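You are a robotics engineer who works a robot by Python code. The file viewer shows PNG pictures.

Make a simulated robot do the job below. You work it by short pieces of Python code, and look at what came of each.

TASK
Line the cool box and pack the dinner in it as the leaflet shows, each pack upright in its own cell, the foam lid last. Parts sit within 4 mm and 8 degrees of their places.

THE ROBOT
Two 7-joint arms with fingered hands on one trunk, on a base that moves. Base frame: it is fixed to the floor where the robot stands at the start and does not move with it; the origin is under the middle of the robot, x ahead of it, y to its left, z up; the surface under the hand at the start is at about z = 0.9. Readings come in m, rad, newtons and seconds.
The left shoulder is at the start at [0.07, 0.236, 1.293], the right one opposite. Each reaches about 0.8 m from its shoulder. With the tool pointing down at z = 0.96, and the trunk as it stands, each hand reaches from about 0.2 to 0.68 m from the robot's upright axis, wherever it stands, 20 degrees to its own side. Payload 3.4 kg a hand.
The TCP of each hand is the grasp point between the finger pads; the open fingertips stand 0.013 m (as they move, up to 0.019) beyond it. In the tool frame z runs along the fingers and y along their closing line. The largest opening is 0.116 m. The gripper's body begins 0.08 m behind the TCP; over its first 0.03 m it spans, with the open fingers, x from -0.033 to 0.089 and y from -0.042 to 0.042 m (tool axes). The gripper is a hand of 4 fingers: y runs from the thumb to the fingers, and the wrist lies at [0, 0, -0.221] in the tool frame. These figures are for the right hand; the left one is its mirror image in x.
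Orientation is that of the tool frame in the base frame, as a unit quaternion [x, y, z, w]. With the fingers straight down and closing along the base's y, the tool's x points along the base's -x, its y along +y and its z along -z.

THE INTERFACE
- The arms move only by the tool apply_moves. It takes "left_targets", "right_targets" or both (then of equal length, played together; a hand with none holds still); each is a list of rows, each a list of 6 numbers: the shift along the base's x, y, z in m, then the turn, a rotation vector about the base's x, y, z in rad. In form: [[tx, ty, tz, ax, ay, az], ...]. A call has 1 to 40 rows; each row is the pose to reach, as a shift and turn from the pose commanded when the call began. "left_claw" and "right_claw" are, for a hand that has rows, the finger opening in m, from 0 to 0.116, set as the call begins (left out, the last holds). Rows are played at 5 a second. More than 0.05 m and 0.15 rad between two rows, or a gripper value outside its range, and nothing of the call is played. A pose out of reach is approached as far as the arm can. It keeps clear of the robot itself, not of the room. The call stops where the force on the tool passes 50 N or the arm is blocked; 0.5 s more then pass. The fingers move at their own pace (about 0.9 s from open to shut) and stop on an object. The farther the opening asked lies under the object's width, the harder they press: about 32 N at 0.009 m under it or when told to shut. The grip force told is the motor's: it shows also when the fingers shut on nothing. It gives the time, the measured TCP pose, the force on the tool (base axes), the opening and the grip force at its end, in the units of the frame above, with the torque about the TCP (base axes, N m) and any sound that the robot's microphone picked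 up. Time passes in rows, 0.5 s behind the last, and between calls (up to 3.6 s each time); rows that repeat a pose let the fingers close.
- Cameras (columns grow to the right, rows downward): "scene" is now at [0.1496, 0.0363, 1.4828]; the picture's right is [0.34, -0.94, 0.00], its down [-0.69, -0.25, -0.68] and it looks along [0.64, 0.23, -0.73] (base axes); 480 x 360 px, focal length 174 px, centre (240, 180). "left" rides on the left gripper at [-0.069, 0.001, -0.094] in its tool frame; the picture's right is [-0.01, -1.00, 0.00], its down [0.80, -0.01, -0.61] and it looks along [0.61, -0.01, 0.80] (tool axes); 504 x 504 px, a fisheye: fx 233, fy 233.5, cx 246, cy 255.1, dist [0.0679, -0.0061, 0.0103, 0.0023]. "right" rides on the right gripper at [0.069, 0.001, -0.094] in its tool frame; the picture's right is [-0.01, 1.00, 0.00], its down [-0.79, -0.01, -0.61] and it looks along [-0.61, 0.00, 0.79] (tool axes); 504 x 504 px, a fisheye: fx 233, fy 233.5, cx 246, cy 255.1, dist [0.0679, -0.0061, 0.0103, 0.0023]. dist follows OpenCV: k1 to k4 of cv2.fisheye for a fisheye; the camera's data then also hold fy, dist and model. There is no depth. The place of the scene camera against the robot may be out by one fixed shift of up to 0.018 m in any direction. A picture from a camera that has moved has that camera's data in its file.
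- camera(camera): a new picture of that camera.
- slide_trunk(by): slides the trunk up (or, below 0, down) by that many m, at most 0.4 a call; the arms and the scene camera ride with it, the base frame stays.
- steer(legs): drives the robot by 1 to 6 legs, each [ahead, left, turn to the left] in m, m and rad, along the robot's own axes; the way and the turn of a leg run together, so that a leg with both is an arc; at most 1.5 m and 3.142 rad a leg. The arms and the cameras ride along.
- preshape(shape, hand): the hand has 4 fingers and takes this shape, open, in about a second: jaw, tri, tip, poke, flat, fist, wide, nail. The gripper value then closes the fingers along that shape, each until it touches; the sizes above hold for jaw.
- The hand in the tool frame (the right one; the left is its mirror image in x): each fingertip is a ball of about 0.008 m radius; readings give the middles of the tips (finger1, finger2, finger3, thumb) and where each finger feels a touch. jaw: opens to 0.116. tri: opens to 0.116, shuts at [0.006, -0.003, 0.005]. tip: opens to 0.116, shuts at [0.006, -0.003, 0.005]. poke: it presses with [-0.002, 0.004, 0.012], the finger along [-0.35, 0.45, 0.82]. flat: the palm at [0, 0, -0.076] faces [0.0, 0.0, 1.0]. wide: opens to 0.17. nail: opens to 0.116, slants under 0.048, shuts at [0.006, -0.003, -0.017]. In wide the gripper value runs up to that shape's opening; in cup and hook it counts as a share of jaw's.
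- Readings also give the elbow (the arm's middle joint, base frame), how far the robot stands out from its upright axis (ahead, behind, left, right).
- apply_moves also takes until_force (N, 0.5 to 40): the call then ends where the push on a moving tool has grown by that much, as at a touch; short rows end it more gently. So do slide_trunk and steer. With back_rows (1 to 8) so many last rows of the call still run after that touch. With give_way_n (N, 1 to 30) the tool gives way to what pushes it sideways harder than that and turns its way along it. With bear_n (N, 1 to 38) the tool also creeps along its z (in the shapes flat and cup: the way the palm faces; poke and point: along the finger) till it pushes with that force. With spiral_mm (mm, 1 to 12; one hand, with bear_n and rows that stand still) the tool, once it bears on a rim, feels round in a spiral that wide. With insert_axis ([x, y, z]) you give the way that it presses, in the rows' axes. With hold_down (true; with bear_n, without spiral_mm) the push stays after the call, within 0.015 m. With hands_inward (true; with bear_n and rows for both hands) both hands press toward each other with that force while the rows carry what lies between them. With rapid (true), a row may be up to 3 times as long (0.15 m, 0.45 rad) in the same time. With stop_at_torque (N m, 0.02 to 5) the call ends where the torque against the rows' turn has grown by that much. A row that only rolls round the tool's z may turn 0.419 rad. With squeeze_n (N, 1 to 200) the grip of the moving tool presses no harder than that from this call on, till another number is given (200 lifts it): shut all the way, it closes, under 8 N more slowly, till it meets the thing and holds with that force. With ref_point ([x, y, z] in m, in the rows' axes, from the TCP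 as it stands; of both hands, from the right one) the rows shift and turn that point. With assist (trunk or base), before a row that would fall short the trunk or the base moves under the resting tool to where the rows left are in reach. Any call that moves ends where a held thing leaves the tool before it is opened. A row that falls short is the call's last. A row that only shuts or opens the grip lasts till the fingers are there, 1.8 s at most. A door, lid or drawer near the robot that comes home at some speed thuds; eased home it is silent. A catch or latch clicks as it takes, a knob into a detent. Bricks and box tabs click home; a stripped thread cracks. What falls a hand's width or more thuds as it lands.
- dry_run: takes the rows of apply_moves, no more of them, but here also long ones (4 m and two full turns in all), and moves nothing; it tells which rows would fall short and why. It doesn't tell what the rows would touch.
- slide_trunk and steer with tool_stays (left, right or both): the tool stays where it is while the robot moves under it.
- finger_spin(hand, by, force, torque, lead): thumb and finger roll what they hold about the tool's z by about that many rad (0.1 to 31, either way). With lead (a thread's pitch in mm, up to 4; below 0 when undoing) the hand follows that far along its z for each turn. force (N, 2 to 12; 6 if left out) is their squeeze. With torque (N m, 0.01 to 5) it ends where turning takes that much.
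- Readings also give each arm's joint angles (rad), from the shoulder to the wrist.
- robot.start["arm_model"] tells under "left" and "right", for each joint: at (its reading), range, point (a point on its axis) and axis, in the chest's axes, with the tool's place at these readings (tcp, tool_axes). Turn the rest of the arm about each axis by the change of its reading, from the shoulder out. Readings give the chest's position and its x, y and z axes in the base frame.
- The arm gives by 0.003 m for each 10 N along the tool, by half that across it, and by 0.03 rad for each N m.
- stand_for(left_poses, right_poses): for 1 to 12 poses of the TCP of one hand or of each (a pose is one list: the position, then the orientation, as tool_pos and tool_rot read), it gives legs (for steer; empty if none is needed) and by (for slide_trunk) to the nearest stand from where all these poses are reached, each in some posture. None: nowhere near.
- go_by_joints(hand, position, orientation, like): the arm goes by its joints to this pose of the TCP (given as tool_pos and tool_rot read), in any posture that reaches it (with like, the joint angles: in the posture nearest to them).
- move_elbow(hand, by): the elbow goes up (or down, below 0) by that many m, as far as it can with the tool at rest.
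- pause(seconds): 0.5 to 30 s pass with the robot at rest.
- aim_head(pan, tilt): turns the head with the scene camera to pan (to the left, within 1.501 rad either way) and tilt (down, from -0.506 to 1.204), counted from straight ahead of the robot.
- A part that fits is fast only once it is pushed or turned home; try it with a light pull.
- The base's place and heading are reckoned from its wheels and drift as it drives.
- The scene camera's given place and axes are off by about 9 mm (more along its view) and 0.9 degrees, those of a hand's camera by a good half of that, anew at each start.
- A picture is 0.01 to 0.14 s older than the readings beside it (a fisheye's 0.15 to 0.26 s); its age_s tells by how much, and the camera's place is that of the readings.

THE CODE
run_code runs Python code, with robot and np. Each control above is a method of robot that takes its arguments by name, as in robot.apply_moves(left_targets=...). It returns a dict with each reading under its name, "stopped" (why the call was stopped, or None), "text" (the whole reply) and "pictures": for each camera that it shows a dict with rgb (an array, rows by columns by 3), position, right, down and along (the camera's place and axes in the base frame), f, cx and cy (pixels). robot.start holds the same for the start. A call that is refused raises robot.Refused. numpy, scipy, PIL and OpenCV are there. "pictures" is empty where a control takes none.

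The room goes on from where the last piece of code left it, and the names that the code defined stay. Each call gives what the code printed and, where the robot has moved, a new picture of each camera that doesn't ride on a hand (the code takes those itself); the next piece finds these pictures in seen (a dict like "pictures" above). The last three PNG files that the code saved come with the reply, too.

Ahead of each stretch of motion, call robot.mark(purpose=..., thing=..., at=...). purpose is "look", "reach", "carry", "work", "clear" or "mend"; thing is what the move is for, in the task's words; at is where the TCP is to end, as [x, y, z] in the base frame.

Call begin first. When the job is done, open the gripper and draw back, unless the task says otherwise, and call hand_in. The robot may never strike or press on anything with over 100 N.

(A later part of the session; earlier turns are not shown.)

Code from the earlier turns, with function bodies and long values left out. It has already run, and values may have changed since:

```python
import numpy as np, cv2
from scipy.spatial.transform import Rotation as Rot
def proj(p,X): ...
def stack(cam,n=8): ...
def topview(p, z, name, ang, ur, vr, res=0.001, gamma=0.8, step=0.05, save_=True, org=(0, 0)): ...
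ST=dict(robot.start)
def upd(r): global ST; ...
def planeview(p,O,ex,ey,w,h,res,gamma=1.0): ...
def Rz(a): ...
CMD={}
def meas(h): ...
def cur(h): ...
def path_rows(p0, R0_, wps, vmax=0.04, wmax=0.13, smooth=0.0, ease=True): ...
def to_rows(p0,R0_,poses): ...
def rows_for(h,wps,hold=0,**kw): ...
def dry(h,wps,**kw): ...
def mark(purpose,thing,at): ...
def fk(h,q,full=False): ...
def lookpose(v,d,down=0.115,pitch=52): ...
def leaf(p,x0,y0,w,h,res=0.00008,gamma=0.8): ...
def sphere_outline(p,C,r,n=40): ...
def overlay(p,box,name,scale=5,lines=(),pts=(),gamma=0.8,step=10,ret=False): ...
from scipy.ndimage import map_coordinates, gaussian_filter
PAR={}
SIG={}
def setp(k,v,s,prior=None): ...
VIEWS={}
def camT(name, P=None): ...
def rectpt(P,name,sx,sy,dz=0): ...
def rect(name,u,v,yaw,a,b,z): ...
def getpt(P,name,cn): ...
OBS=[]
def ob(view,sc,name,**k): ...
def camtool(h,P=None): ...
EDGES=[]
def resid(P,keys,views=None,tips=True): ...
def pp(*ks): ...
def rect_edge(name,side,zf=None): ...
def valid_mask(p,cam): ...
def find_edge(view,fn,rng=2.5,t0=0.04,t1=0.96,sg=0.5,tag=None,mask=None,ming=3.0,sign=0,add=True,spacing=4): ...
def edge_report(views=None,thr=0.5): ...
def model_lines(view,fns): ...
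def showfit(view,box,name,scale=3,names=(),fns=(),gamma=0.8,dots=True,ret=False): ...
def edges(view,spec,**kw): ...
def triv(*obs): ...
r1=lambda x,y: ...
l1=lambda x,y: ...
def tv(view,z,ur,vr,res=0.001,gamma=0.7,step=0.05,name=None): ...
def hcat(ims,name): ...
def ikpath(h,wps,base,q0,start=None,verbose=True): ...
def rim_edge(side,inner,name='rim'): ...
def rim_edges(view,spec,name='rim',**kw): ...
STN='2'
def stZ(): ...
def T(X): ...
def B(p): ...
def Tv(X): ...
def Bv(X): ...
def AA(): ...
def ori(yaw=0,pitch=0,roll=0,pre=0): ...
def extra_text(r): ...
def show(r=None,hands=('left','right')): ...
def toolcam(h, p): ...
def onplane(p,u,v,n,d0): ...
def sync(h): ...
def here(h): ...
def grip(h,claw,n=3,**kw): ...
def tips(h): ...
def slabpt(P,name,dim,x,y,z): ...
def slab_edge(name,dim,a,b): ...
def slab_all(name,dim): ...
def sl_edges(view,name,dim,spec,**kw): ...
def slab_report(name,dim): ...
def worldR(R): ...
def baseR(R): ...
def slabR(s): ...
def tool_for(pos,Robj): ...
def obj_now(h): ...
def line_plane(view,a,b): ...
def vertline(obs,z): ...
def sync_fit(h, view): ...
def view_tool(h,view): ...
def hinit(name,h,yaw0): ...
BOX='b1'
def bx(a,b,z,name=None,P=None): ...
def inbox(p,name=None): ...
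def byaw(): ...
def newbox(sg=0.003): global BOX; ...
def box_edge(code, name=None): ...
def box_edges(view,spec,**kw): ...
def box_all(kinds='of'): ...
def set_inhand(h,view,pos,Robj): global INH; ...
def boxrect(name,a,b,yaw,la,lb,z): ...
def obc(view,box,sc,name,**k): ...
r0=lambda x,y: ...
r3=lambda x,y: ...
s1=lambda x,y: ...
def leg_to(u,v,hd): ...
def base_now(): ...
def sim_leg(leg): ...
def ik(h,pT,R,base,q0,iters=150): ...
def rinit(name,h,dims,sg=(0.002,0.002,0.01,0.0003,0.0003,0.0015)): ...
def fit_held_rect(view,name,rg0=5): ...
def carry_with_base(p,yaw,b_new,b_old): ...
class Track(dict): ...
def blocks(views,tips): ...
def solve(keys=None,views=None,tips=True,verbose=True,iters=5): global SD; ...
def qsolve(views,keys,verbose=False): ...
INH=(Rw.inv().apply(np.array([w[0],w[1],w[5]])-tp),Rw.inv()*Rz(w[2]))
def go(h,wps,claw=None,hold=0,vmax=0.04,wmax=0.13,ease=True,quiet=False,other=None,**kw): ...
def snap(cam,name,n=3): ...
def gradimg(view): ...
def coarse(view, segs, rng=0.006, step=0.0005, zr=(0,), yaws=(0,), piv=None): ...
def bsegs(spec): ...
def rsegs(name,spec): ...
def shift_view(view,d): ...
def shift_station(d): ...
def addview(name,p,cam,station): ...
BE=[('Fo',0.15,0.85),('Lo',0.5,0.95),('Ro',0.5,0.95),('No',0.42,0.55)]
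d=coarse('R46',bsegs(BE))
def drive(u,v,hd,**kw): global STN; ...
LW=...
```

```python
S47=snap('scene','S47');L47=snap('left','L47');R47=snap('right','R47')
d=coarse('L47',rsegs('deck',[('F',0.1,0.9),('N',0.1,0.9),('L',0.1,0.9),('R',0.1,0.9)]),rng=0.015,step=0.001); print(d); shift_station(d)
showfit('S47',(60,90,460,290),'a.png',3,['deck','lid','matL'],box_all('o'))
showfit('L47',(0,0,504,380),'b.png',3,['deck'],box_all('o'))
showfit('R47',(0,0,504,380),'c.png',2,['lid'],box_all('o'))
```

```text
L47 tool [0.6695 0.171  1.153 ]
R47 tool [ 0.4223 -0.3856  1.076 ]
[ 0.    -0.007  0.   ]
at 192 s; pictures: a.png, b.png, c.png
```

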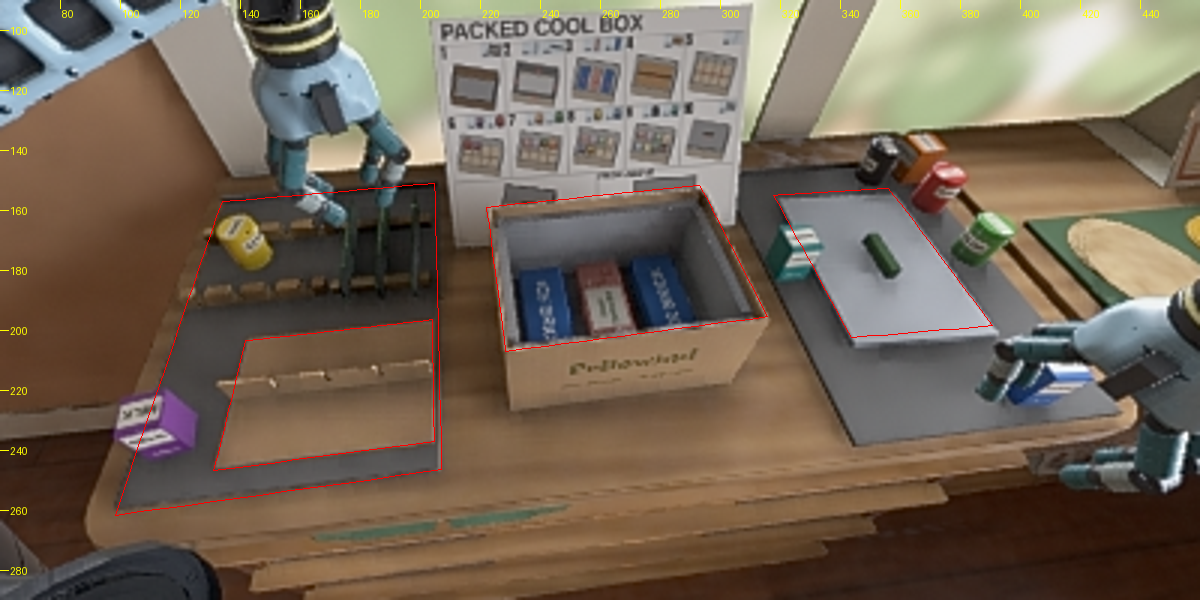

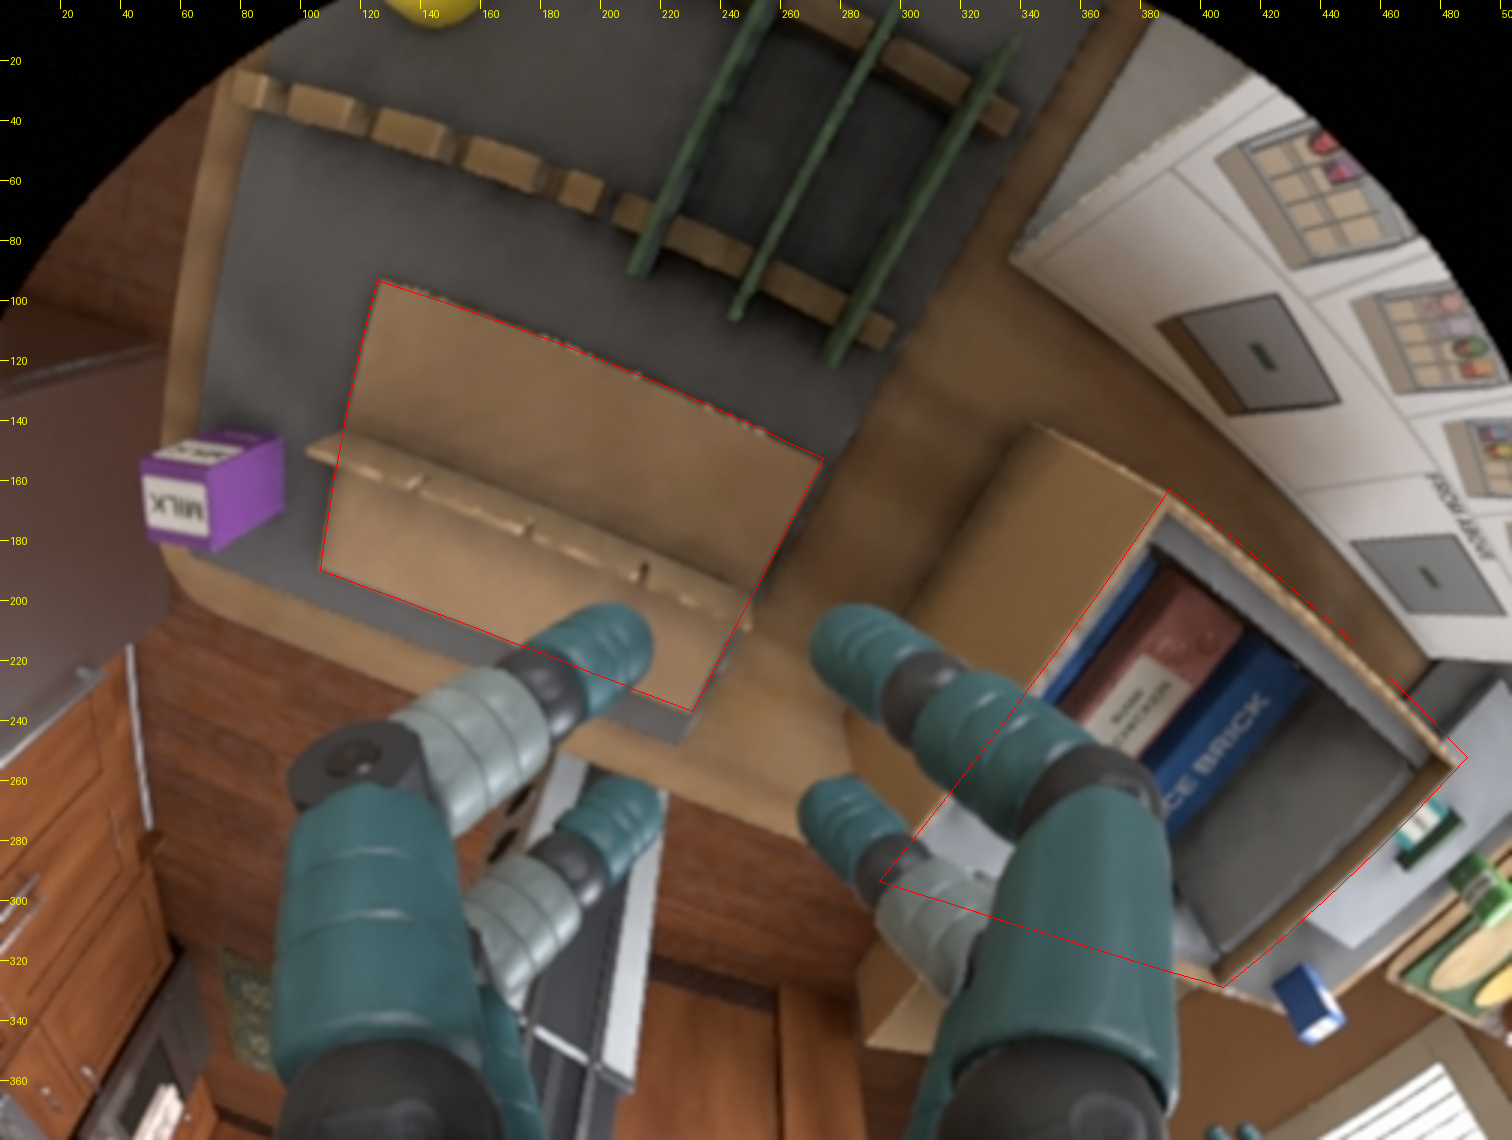

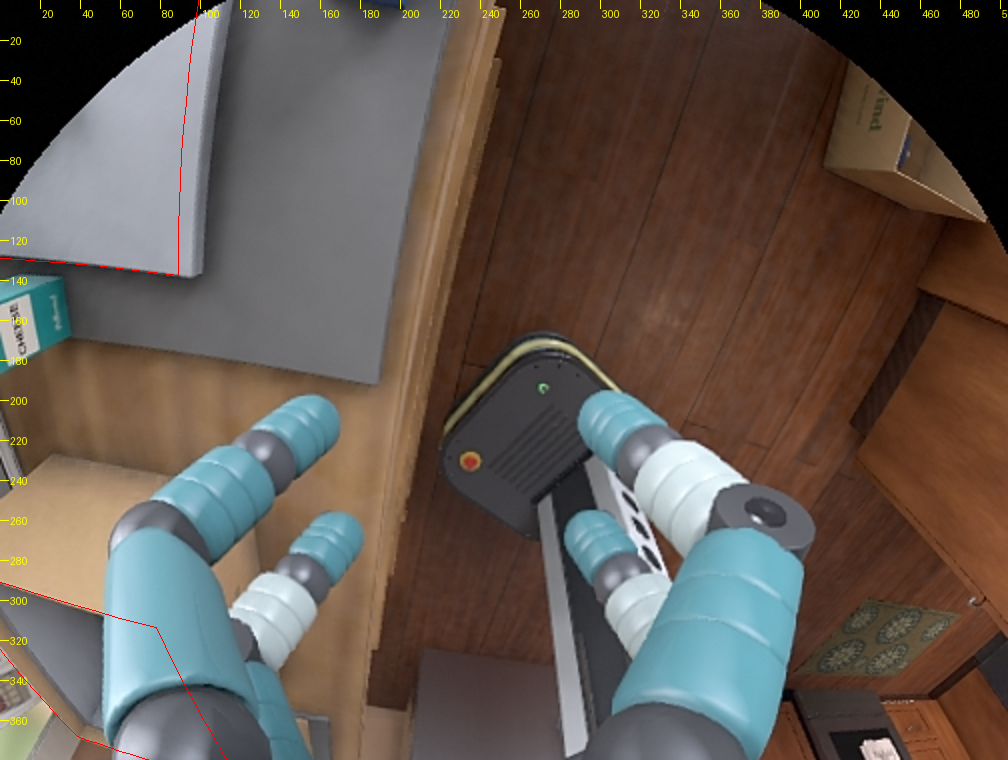

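```python
ob('R47',2,'lid',NL=(192,278)); 
edges('L47',dict(deck=['F',('N',0.45,0.95),('L',0.05,0.4),('L',0.6,0.95),('R',0.55,0.95)]),rng=2.5)
qsolve(['L47','R47'],['st_'+STN])
for it in range(2):
    edges('L47',dict(deck=['F',('N',0.45,0.95),('L',0.6,0.95),('R',0.55,0.95)]),rng=2); box_edges('L47',[('Fo',0.1,0.9),('Ro',0.1,0.9)],rng=2)
    edges('R47',dict(lid=[('L',0.02,0.3)]),rng=2)
    edges('S47',dict(lid=['N','R',('L',0.05,0.45)],deck=['F','L']),rng=1.8); box_edges('S47',[('Nb',0.1,0.9),('VNL',0.1,0.9),('VNR',0.1,0.9)],rng=1.8)
    qsolve(['L47','R47','S47'],['st_'+STN],True)
edge_report(['L47','R47','S47'],0.4); pp('st_'+STN,'v_L47')
d=PAR['deck']; rect('spine',d[0],d[1],np.degrees(d[2]),0.004,0.23,0.9445)
for n,v in [('D1',0.1685),('D2',0.212),('D3',0.2565)]: rect(n,0.805,v,1.5,0.16,0.004,0.943)
hcat([showfit('L24',(240,50,360,240),None,5,['spine'],ret=True,dots=False),showfit('L24',(365,65,500,190),None,6,['D1','D2','D3'],ret=True,gamma=0.5,dots=False)],'a.png')
hcat([showfit('L47',(195,0,355,130),None,5,['D1','D2','D3'],ret=True,gamma=0.5,dots=False),showfit('L47',(95,135,260,220),None,5,['spine'],ret=True,dots=False)],'b.png')
hcat([showfit('L16',(280,85,420,280),None,5,['D1','D2','D3'],ret=True,gamma=0.5,dots=False),showfit('R34',(430,190,504,310),None,7,['D1','D2','D3'],ret=True,gamma=0.5,dots=False)],'c.png')
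```

```text
n 208 median|r| 0.18 rms 0.36
n 208 median|r| 0.18 rms 0.37
S47 deckL 10 -0.17 0.62
st_5 [ 7.9  9.1 11.6] +- [0.8 0.7 1.4]
v_L47 [-0.6  0.7 -0.7  0.2  0.1  3.4] +- [0.7 0.7 0.5 1.3 1.2 1.2]
at 192 s; pictures: a.png, b.png, c.png
```

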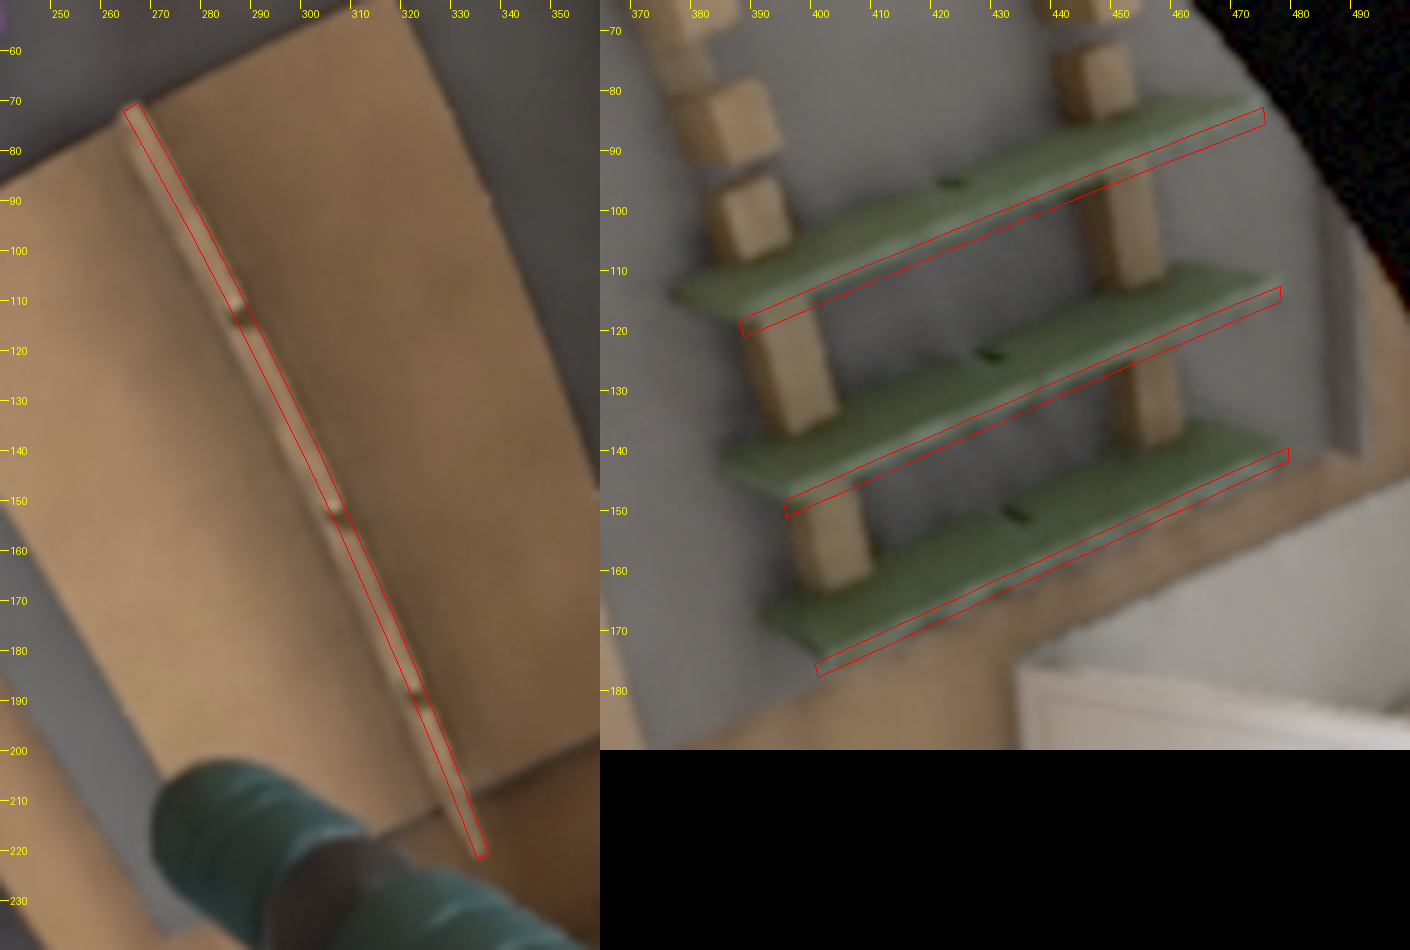

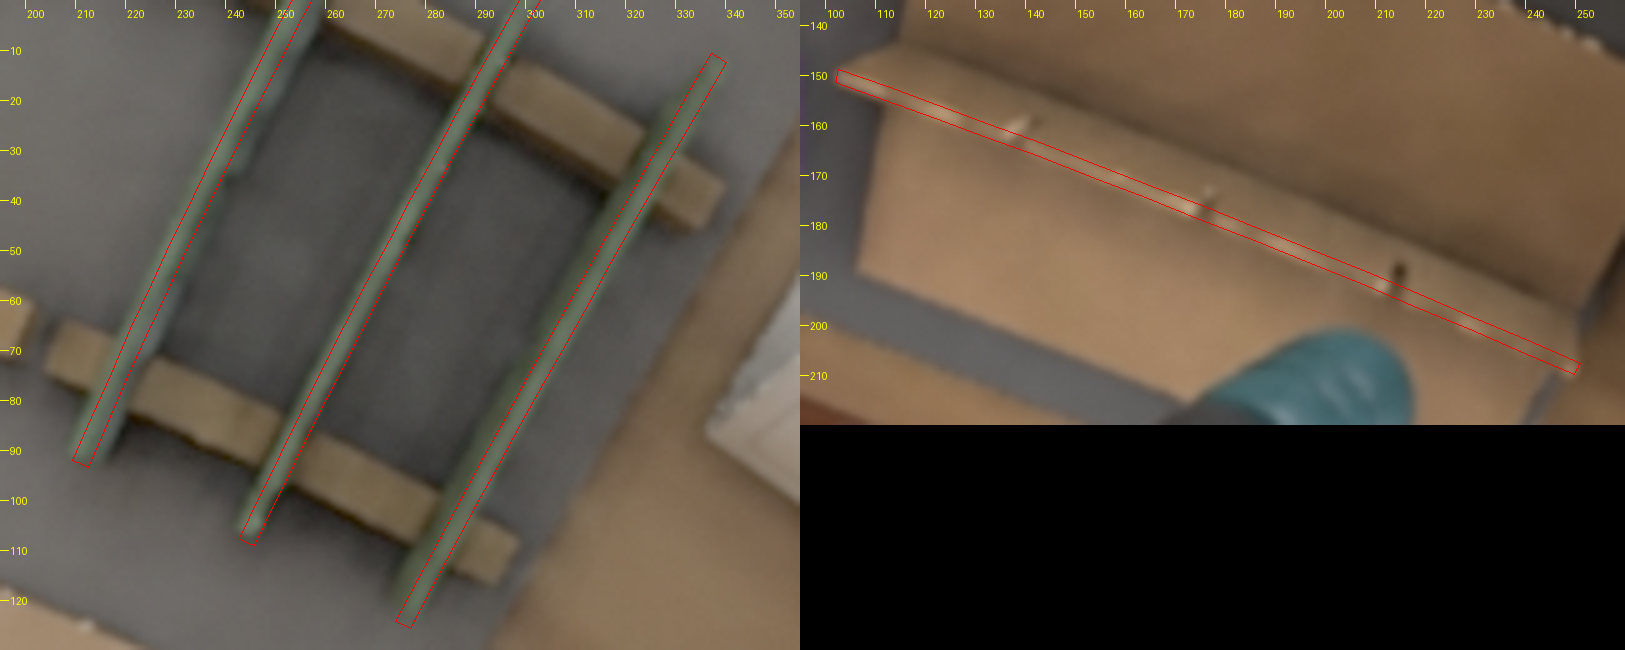

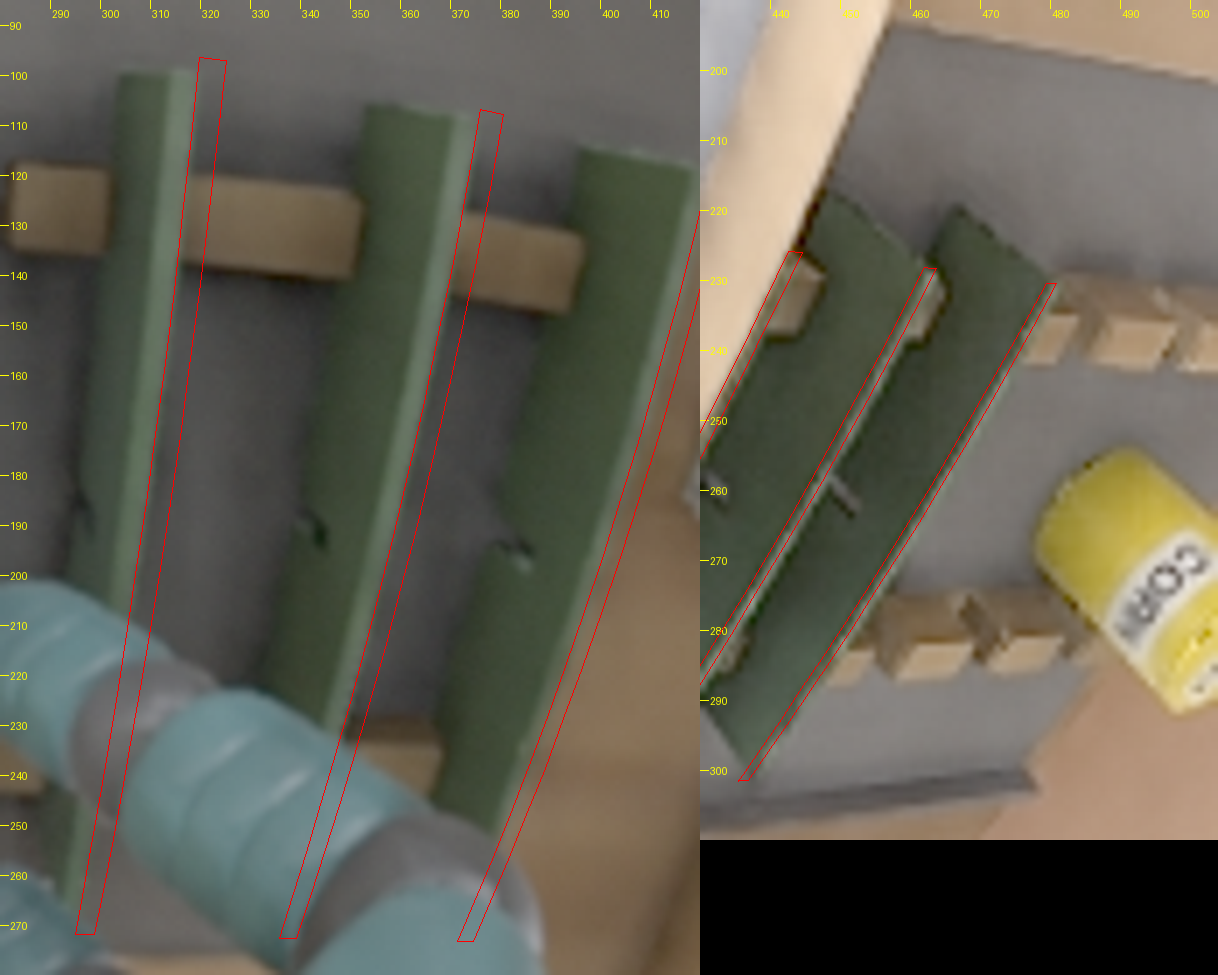

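```python
d=PAR['deck']; Rg=ori(90+np.degrees(d[2])); g=np.array([d[0],d[1],0.9365])
sync_fit('left','L47')
mark('reach','cardboard deck',g)
go('left',[(g+[0.01,-0.01,0.12],ori(75)),(g+[0,0,0.075],Rg),(g+[0,0,0.055],Rg,0.015)],claw=0.026)
```

```text
left err mm [ 1.3 -0.5 -1.7] deg [0.12 0.23 0.12]
t 195.5 stopped: no
left T [0.6051 0.2548 0.9898] F [0.  0.3 0.4] M [0. 0. 0.] open 0.0261 grip 0.1 q [ 0.92  1.7  -1.27  2.29 -1.74  1.26  1.11]
at 195 s; pictures: scene
```

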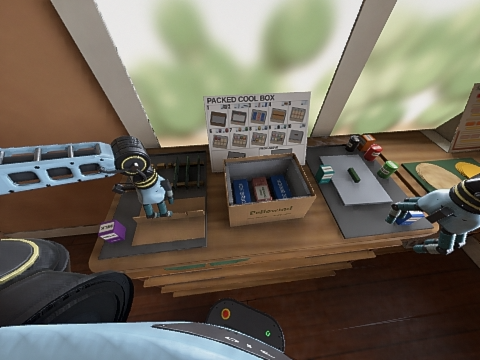

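```python
L48=snap('left','L48')
DE=[('F',0.3,0.95),('N',0.35,0.95),('L',0.1,0.4),('L',0.6,0.9),('R',0.3,0.45),('R',0.55,0.7)]
d=coarse('L48',rsegs('deck',DE),zr=(-0.002,0,0.002)); print(d); shift_view('L48',d)
def redges(view,name,spec,**kw):
    for i,(s,a,b) in enumerate(spec): find_edge(view,rect_edge(name,s),t0=a,t1=b,tag=name+s+str(i),**kw)
for it in range(2):
    redges('L48','deck',DE,rng=2); qsolve(['L48'],[])
edge_report(['L48'],0.3); pp('v_L48')
showfit('L48',(80,0,420,340),'a.png',4,['deck','spine'])
```

```text
L48 tool [0.6046 0.2561 0.9893] vs cmd mm [ 0.8  0.8 -2.2] deg [0.21 0.11 0.12]
[ 0.001   0.0005 -0.002 ]
L48 deckR4 5 0.99 0.06
v_L48 [-0.9  0.8 -1.1 -1.5  0.4 -1.4] +- [0.3 0.3 0.2 1.3 1.3 1.3]
at 195 s; pictures: a.png
```

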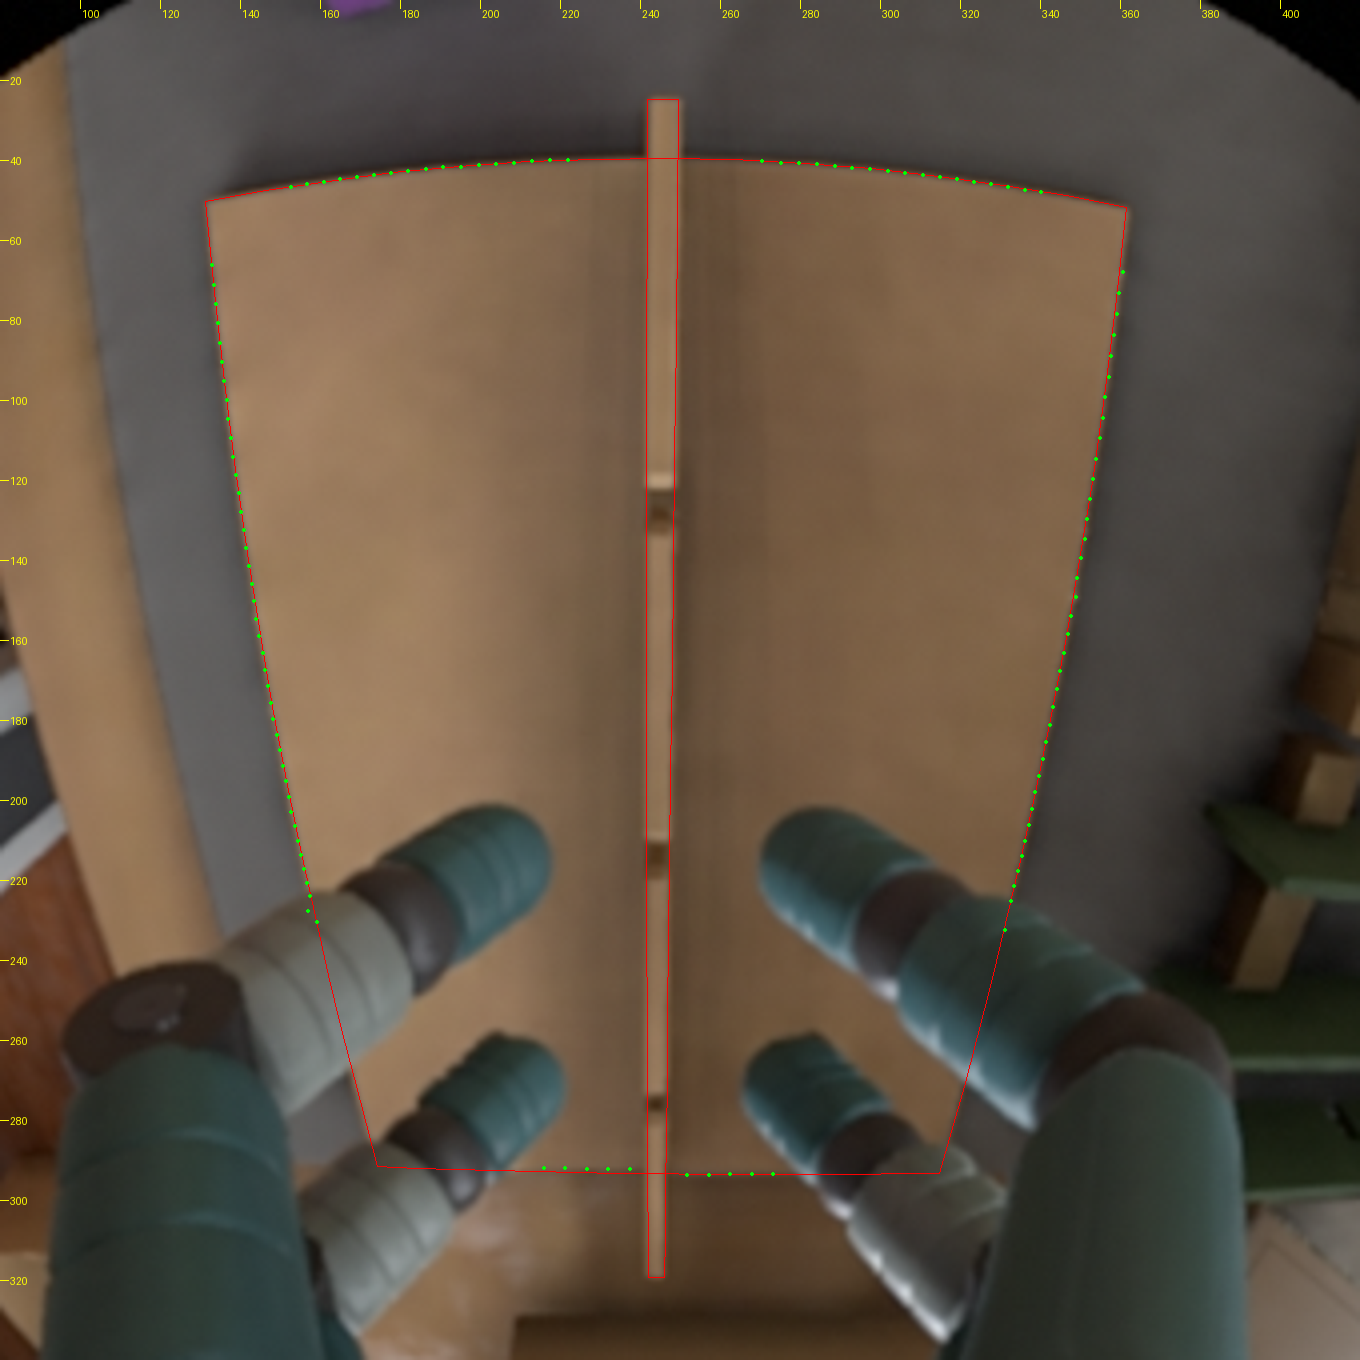

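```python
import inspect
print(CMD); print(g, Rg.as_quat() if hasattr(Rg,'as_quat') else Rg)
```

```text
{'left': (array([0.46358586, 0.45343377, 0.9915    ]), Rotation.from_matrix(array([[ 0.38880574, -0.92131976,  0.        ],
                            [-0.92131976, -0.38880574,  0.        ],
                            [-0.        ,  0.        , -1.        ]])))}
[0.60375278 0.25524598 0.9365    ] [-0.83330839  0.5528084   0.          0.        ]
at 195 s; pictures: none, as the robot has not moved
```

View /tmp

```text
4.0K	/tmp
```

```python
from PIL import Image
for cam in ['scene','left','right']:
    p=robot.camera(camera=cam)['pictures'][cam]
    im=Image.fromarray(np.asarray(p['rgb']).astype(np.uint8)); im=im.resize((im.width*2,im.height*2),Image.BICUBIC); im.save(f'now_{cam}.png')
pp('deck','spine','D1','D2','D3','rim',BOX,'WF','WB','WL','WR','dimL','dimS')
```

```text
deck [603.8 255.2  27.  160.  230.7 908.3] +- 
spine [603.8 255.2  27.    4.  230.  944.5] +- 
D1 [805.  168.5  26.2 160.    4.  943. ] +- 
D2 [805.  212.   26.2 160.    4.  943. ] +- 
D3 [805.  256.5  26.2 160.    4.  943. ] +- 
rim [ 662.1  -76.9   75.6  199.1  267.3 1032.8] +- 
b3 [663.7 -77.9  42.6] +- 
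WF [ 575.2  -81.1   47.1   12.2  256.5 1019.8] +- 
WB [ 752.7  -73.7   40.1   12.5  256.5 1021.5] +- 
WL [ 658.7   44.7   39.1  162.    12.3 1020.5] +- 
WR [ 668.5 -200.6   39.8  162.    12.3 1020.5] +- 
dimL [257.1  12.5 117.7] +- 
dimS [163.   12.  117.3] +-
at 195 s; pictures: now_scene.png, now_left.png, now_right.png
```

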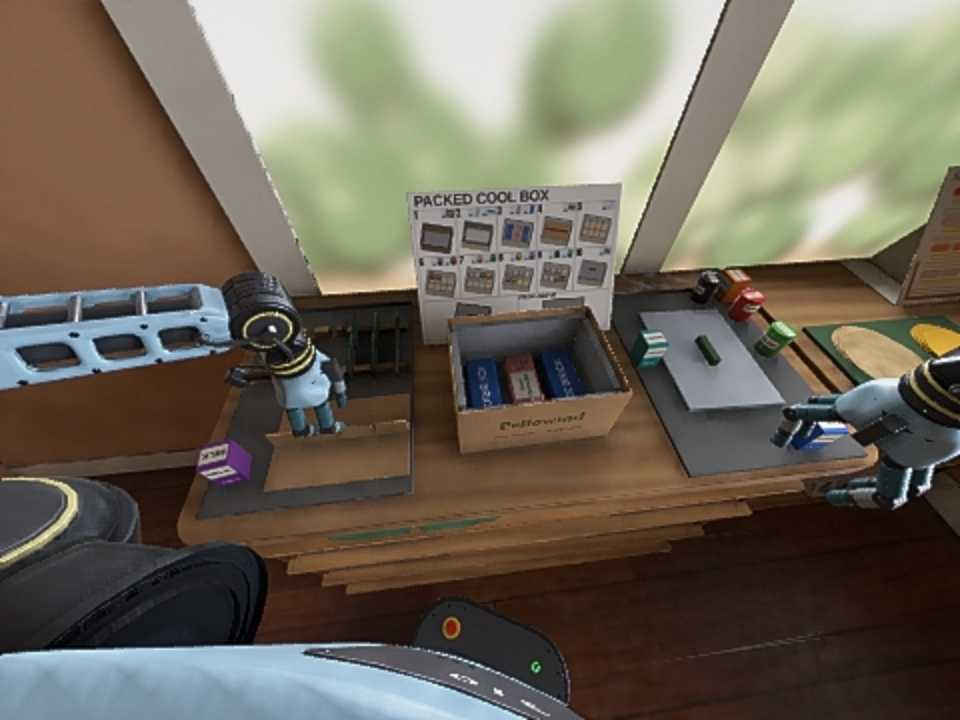

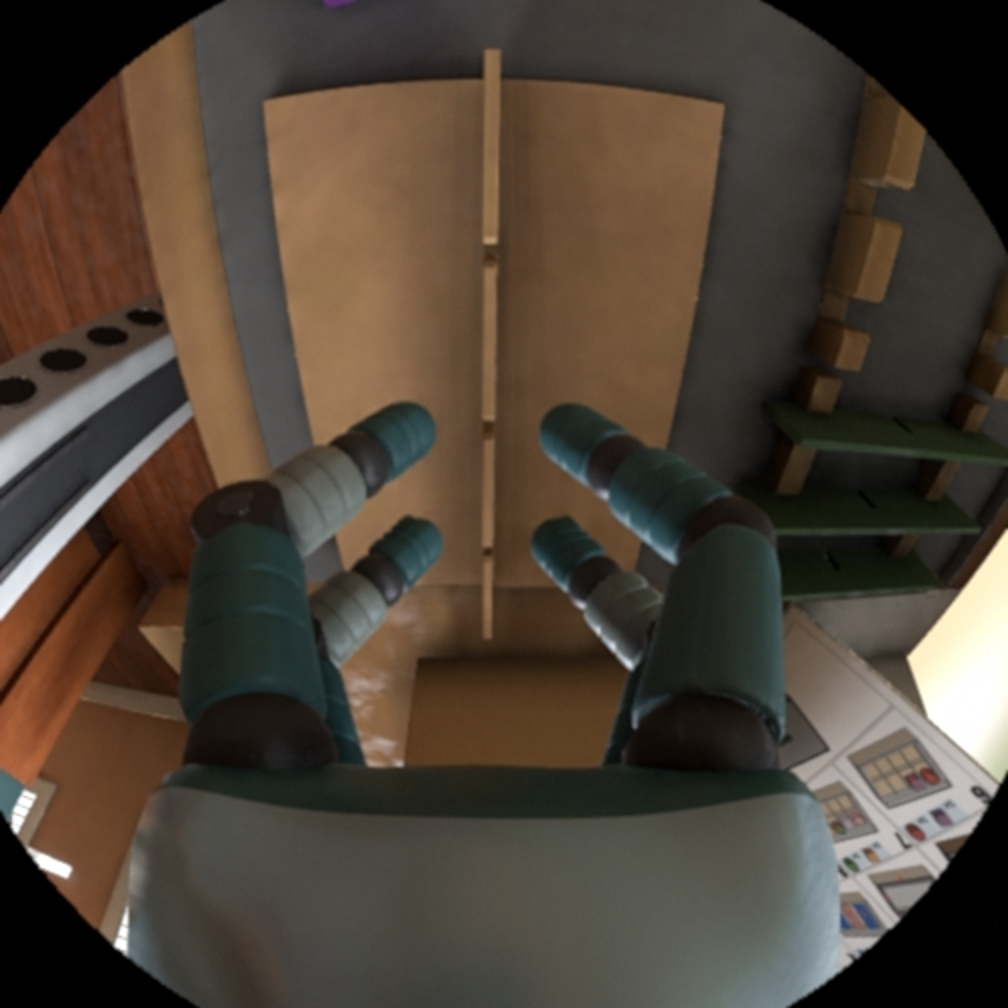

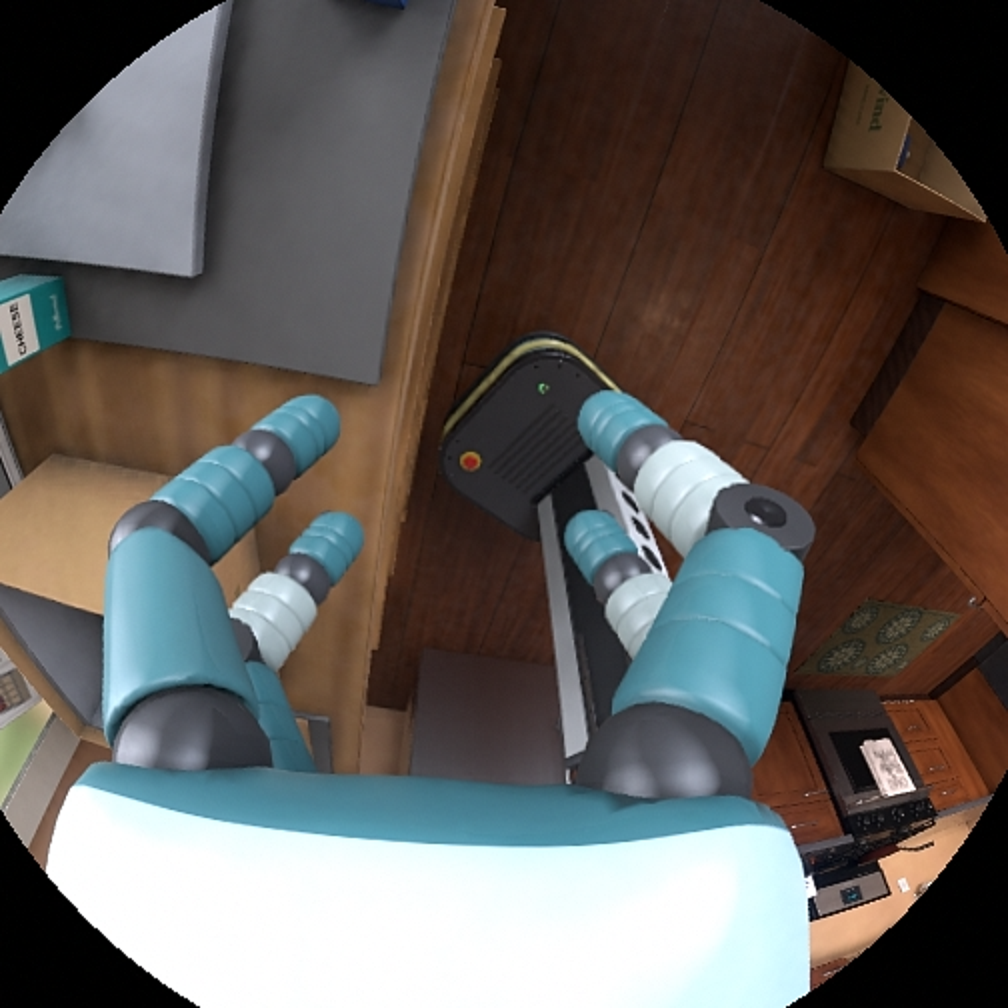

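```python
mark('reach','cardboard deck',g)
r=go('left',[(g,Rg,0.025)],hold=1)
r=grip('left',0.0,n=3,squeeze_n=12)
print(ST['left_touch'])
```

```text
left err mm [ 0.9 -0.8 -3.2] deg [0.12 0.23 0.12]
t 196.8 stopped: no
left T [0.6046 0.2544 0.9333] F [-0.2 -0.5  0.2] M [0.01 0.02 0.02] open 0.0261 grip 0.1 q [ 0.82  1.61 -1.35  2.21 -1.88  1.14  1.15]
left err mm [ 0.6 -0.9 -3.4] deg [0.12 0.23 0.12]
t 198.6 stopped: no
left T [0.6044 0.2543 0.9331] F [-0.1  0.6  0.2] M [-0.01 -0.01  0.01] open 0.0017 grip 12.3 q [ 0.82  1.61 -1.35  2.21 -1.88  1.14  1.15]
[[-0.0184, 0.0016, 0.0046], [0.0191, 0.0026, 0.0043], [0.0181, -0.0011, 0.004], [-0.0194, -0.0029, 0.0048]]
at 199 s; pictures: scene
```

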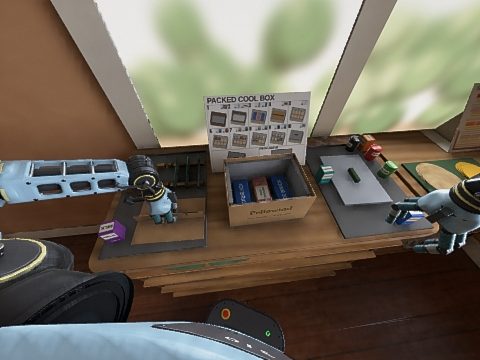

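```python
snap('left','L49')
d=coarse('L49',rsegs('deck',[('N',0.55,0.98),('F',0.55,0.98),('L',0.03,0.45),('L',0.55,0.97)]),zr=(-0.002,0,0.002)); print(d)
shift_view('L49',d)
redges('L49','deck',[('N',0.55,0.98),('F',0.55,0.98),('L',0.03,0.45),('L',0.55,0.97),('R',0.42,0.47),('R',0.53,0.58)])
redges('L49','spine',[('N',0.78,0.98),('F',0.78,0.98)],rng=2)
qsolve(['L49'],[],True); edge_report(['L49'])
tp,Rw=view_tool('left','L49'); print(tp, np.degrees((Rw*worldR(Rg).inv()).as_rotvec()))
showfit('L49',(0,0,504,400),'a.png',2,names=['deck','spine'])
```

```text
L49 tool [0.6042 0.2548 0.9334] vs cmd mm [ 0.5 -0.5 -3.1] deg [0.22 0.13 0.07]
[0.003 0.    0.   ]
n 131 median|r| 1.14 rms 1.45
L49 deckN0 29 0.14 1.32
L49 deckF1 33 0.55 1.5
L49 deckL2 27 0.32 1.3
L49 deckL3 23 -0.29 1.46
L49 deckR4 4 -1.94 1.14
L49 spineN0 4 -1.11 0.11
L49 spineF1 7 0.35 0.65
[0.60127667 0.25489175 0.93325924] [0.27604259 0.08073063 0.28028789]
at 199 s; pictures: a.png
```

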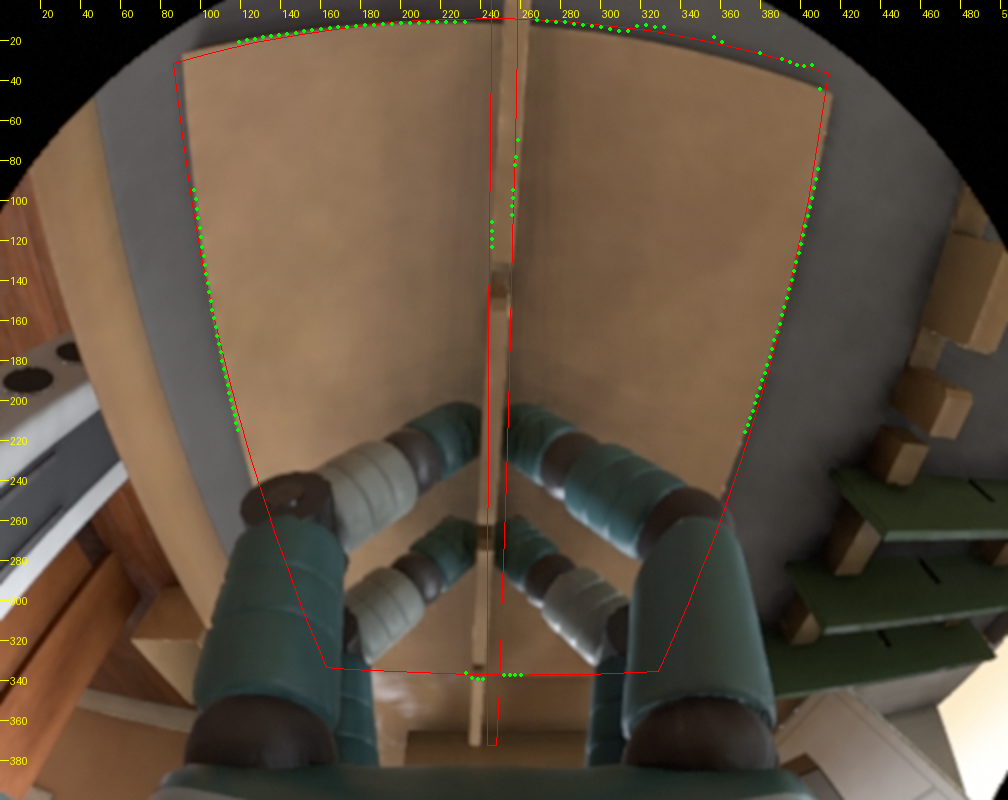

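```python
def objR(s): return Rz(s[3])*Rot.from_rotvec([s[4],s[5],0])
def objpt(P,name,X):
    s=P[name]; return s[:3]+objR(s).apply(np.asarray(X,float))
def oedge(name,a,b):
    a=np.array(a,float);b=np.array(b,float)
    return lambda P,t: objpt(P,name,a[None]+(b-a)[None]*np.asarray(t)[:,None])
DA,DB,DH=0.080,0.11535,0.0362
def deck_fns(n):
    return dict(N=oedge(n,(-DA,-DB,0),(-DA,DB,0)),F=oedge(n,(DA,-DB,0),(DA,DB,0)),L=oedge(n,(-DA,DB,0),(DA,DB,0)),R=oedge(n,(-DA,-DB,0),(DA,-DB,0)),
                sN=oedge(n,(-0.002,-0.115,DH),(-0.002,0.115,DH)),sF=oedge(n,(0.002,-0.115,DH),(0.002,0.115,DH)),sR=oedge(n,(-0.002,-0.115,DH),(0.002,-0.115,DH)))
def fedges(view,fns,spec,pre='',**kw):
    for i,(s,a,b) in enumerate(spec): find_edge(view,fns[s],t0=a,t1=b,tag=pre+s+str(i),**kw)
def clear_edges(view): EDGES[:]=[e for e in EDGES if e['view']!=view]
clear_edges('L49'); PAR['v_L49']=np.zeros(6)
tp,Rw=view_tool('left','L49'); print(tp)
setp('HD',[tp[0],tp[1],0.9083,np.radians(-0.8),0,0],[0.003,0.003,0.002,0.05,0.02,0.02])
fn=deck_fns('HD')
spec=[('N',0.55,0.98),('F',0.55,0.98),('L',0.03,0.45),('L',0.55,0.97),('sN',0.79,0.96),('sF',0.79,0.96),('sN',0.02,0.22),('sF',0.02,0.22)]
d,yw=coarse('L49',[(fn[s],a,b) for s,a,b in spec],rng=0.004,zr=(-0.002,0,0.002),yaws=np.radians(np.arange(-2,2.1,0.5)),piv=PAR['HD'][:3]); print(d,np.degrees(yw))
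PAR['HD']=PAR['HD']+np.r_[d,yw,0,0]
for it in range(2):
    fedges('L49',fn,spec+[('R',0.43,0.475),('R',0.525,0.57)]); solve(keys=['HD'],views=['L49'],tips=False)
edge_report(['L49']); pp('HD')
showfit('L49',(0,0,504,400),'a.png',2,fns=list(fn.values()))
```

```text
[0.60421831 0.2547632  0.93341525]
[ 0.0005 -0.001   0.    ] 0.0
n 223 median|r| 0.1 rms 0.34
n 223 median|r| 0.1 rms 0.2
HD [604.4 253.9 907.8 -18.1   2.9  -0.4] +- [0.1 0.1 0.1 0.6 1.6 1.1]
at 199 s; pictures: a.png
```

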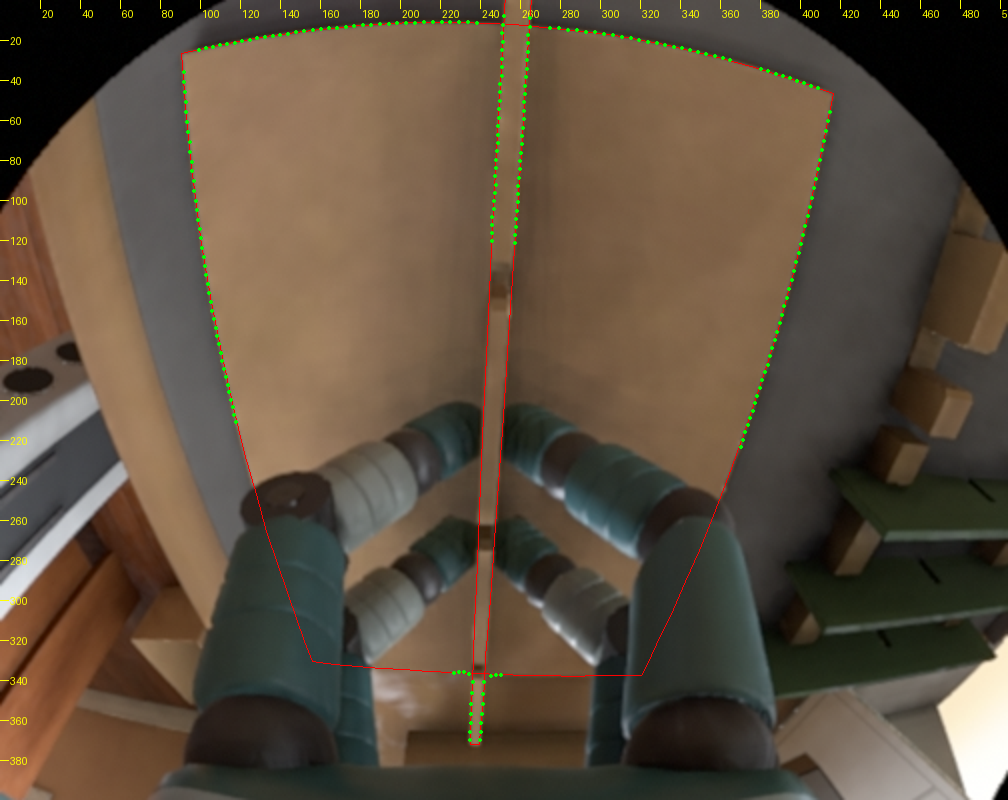

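```python
set_inhand('left','L49',PAR['HD'][:3],objR(PAR['HD']))
Rb=Rz(PAR[BOX][2]); p0,R0=obj_now('left')
wp=[]
for pos,Ro,vm in [(p0+[0,0,0.03],R0,0.025),(p0+[0.01,-0.02,0.125],R0,0.04),(np.array([0.635,0.13,1.07]),Rz(np.radians(1)),0.045),(bx(0,0.01,1.07),Rb,0.045),(bx(0,0,1.055),Rb,0.02),(bx(0,0,1.036),Rb,0.01)]:
    wp.append(tool_for(pos,Ro)+(vm,))
print(dry('left',wp))
mark('carry','cardboard deck',wp[-1][0])
r=go('left',wp,hold=1)
```

```text
tool [0.6042 0.2548 0.9334] in hand [ 1.  -0.2 25.6]
15 rows: every row is in reach
left fingertips at the last pose, as now bent (base frame): [[0.625, 0.18, 1.058], [0.64, 0.145, 1.059], [0.653, 0.152, 1.059], [0.638, 0.187, 1.059]]
{'stopped': None, 'text': 'every row is in reach\nleft fingertips at the last pose, as now bent (base frame): [[0.625, 0.18, 1.058], [0.64, 0.145, 1.059], [0.653, 0.152, 1.059], [0.638, 0.187, 1.059]]', 'every row is in reach': '', 'left fingertips at the last pose, as now bent (base frame)': [[0.625, 0.18, 1.058], [0.64, 0.145, 1.059], [0.653, 0.152, 1.059], [0.638, 0.187, 1.059]], 'pictures': {}}
left err mm [0.  0.2 2.9] deg [-0.18  0.02  0.23]
t 202.9 stopped: no
left T [ 0.6635 -0.0767  1.0645] F [ 0.4  0.3 -0.4] M [ 0.01 -0.02  0.02] open 0.0016 grip 12.8 q [ 1.35  0.45 -1.32  1.48 -1.78  1.7   1.53]
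at 203 s; pictures: scene
```

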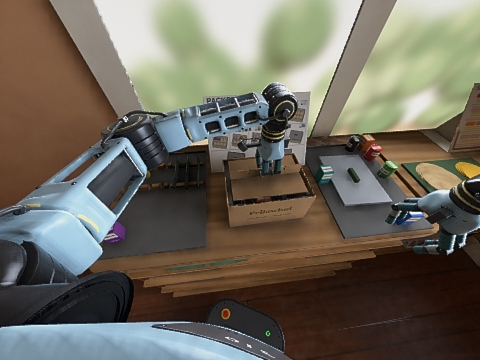

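```python
snap('left','L50'); snap('scene','S50')
def inh_from_view(name,view,h,sg=(0.001,0.001,0.001,0.01,0.01,0.01)):
    tp,Rw=view_tool(h,view); po=tp+Rw.apply(INH[0]); Ro=Rw*INH[1]
    x=Ro.apply([1,0,0]); yw=np.arctan2(x[1],x[0]); rv=(Rz(yw).inv()*Ro).as_rotvec()
    setp(name,list(po)+[yw,rv[0],rv[1]],list(sg))
inh_from_view('HD2','L50','left'); fn=deck_fns('HD2')
showfit('L50',(0,0,504,400),'a.png',2,fns=list(fn.values())+box_all('oi'),names=['WF','WB','WL'])
overlay(VIEWS['L50']['p'],(0,0,504,400),'b.png',2,step=20)
showfit('S50',(200,130,340,240),'c.png',6,fns=list(fn.values())+box_all('o'))
```

```text
L50 tool [ 0.6643 -0.0764  1.0638] vs cmd mm [0.8 0.5 2.2] deg [-0.06  0.04  0.12]
Traceback (most recent call last):
  File "code120", line 6, in <module>
    inh_from_view('HD2','L50','left'); fn=deck_fns('HD2')
    ~~~~~~~~~~~~~^^^^^^^^^^^^^^^^^^^^
  File "code120", line 3, in inh_from_view
    tp,Rw=view_tool(h,view); po=tp+Rw.apply(INH[0]); Ro=Rw*INH[1]
          ~~~~~~~~~^^^^^^^^
  File "code35", line 7, in view_tool
    C=camT(view); q=camtool(h); Mc=np.array([C['right'],C['down'],C['along']]).T; M=np.array([q['right'],q['down'],q['along']]).T
                    ~~~~~~~^^^
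  File "code12", line 60, in camtool
    q=dict(R0); q.update(position=o,right=M[:,0],down=M[:,1],along=M[:,2]); return q
TypeError: Single rotation is not subscriptable.
at 203 s; pictures: none, as the robot has not moved
```

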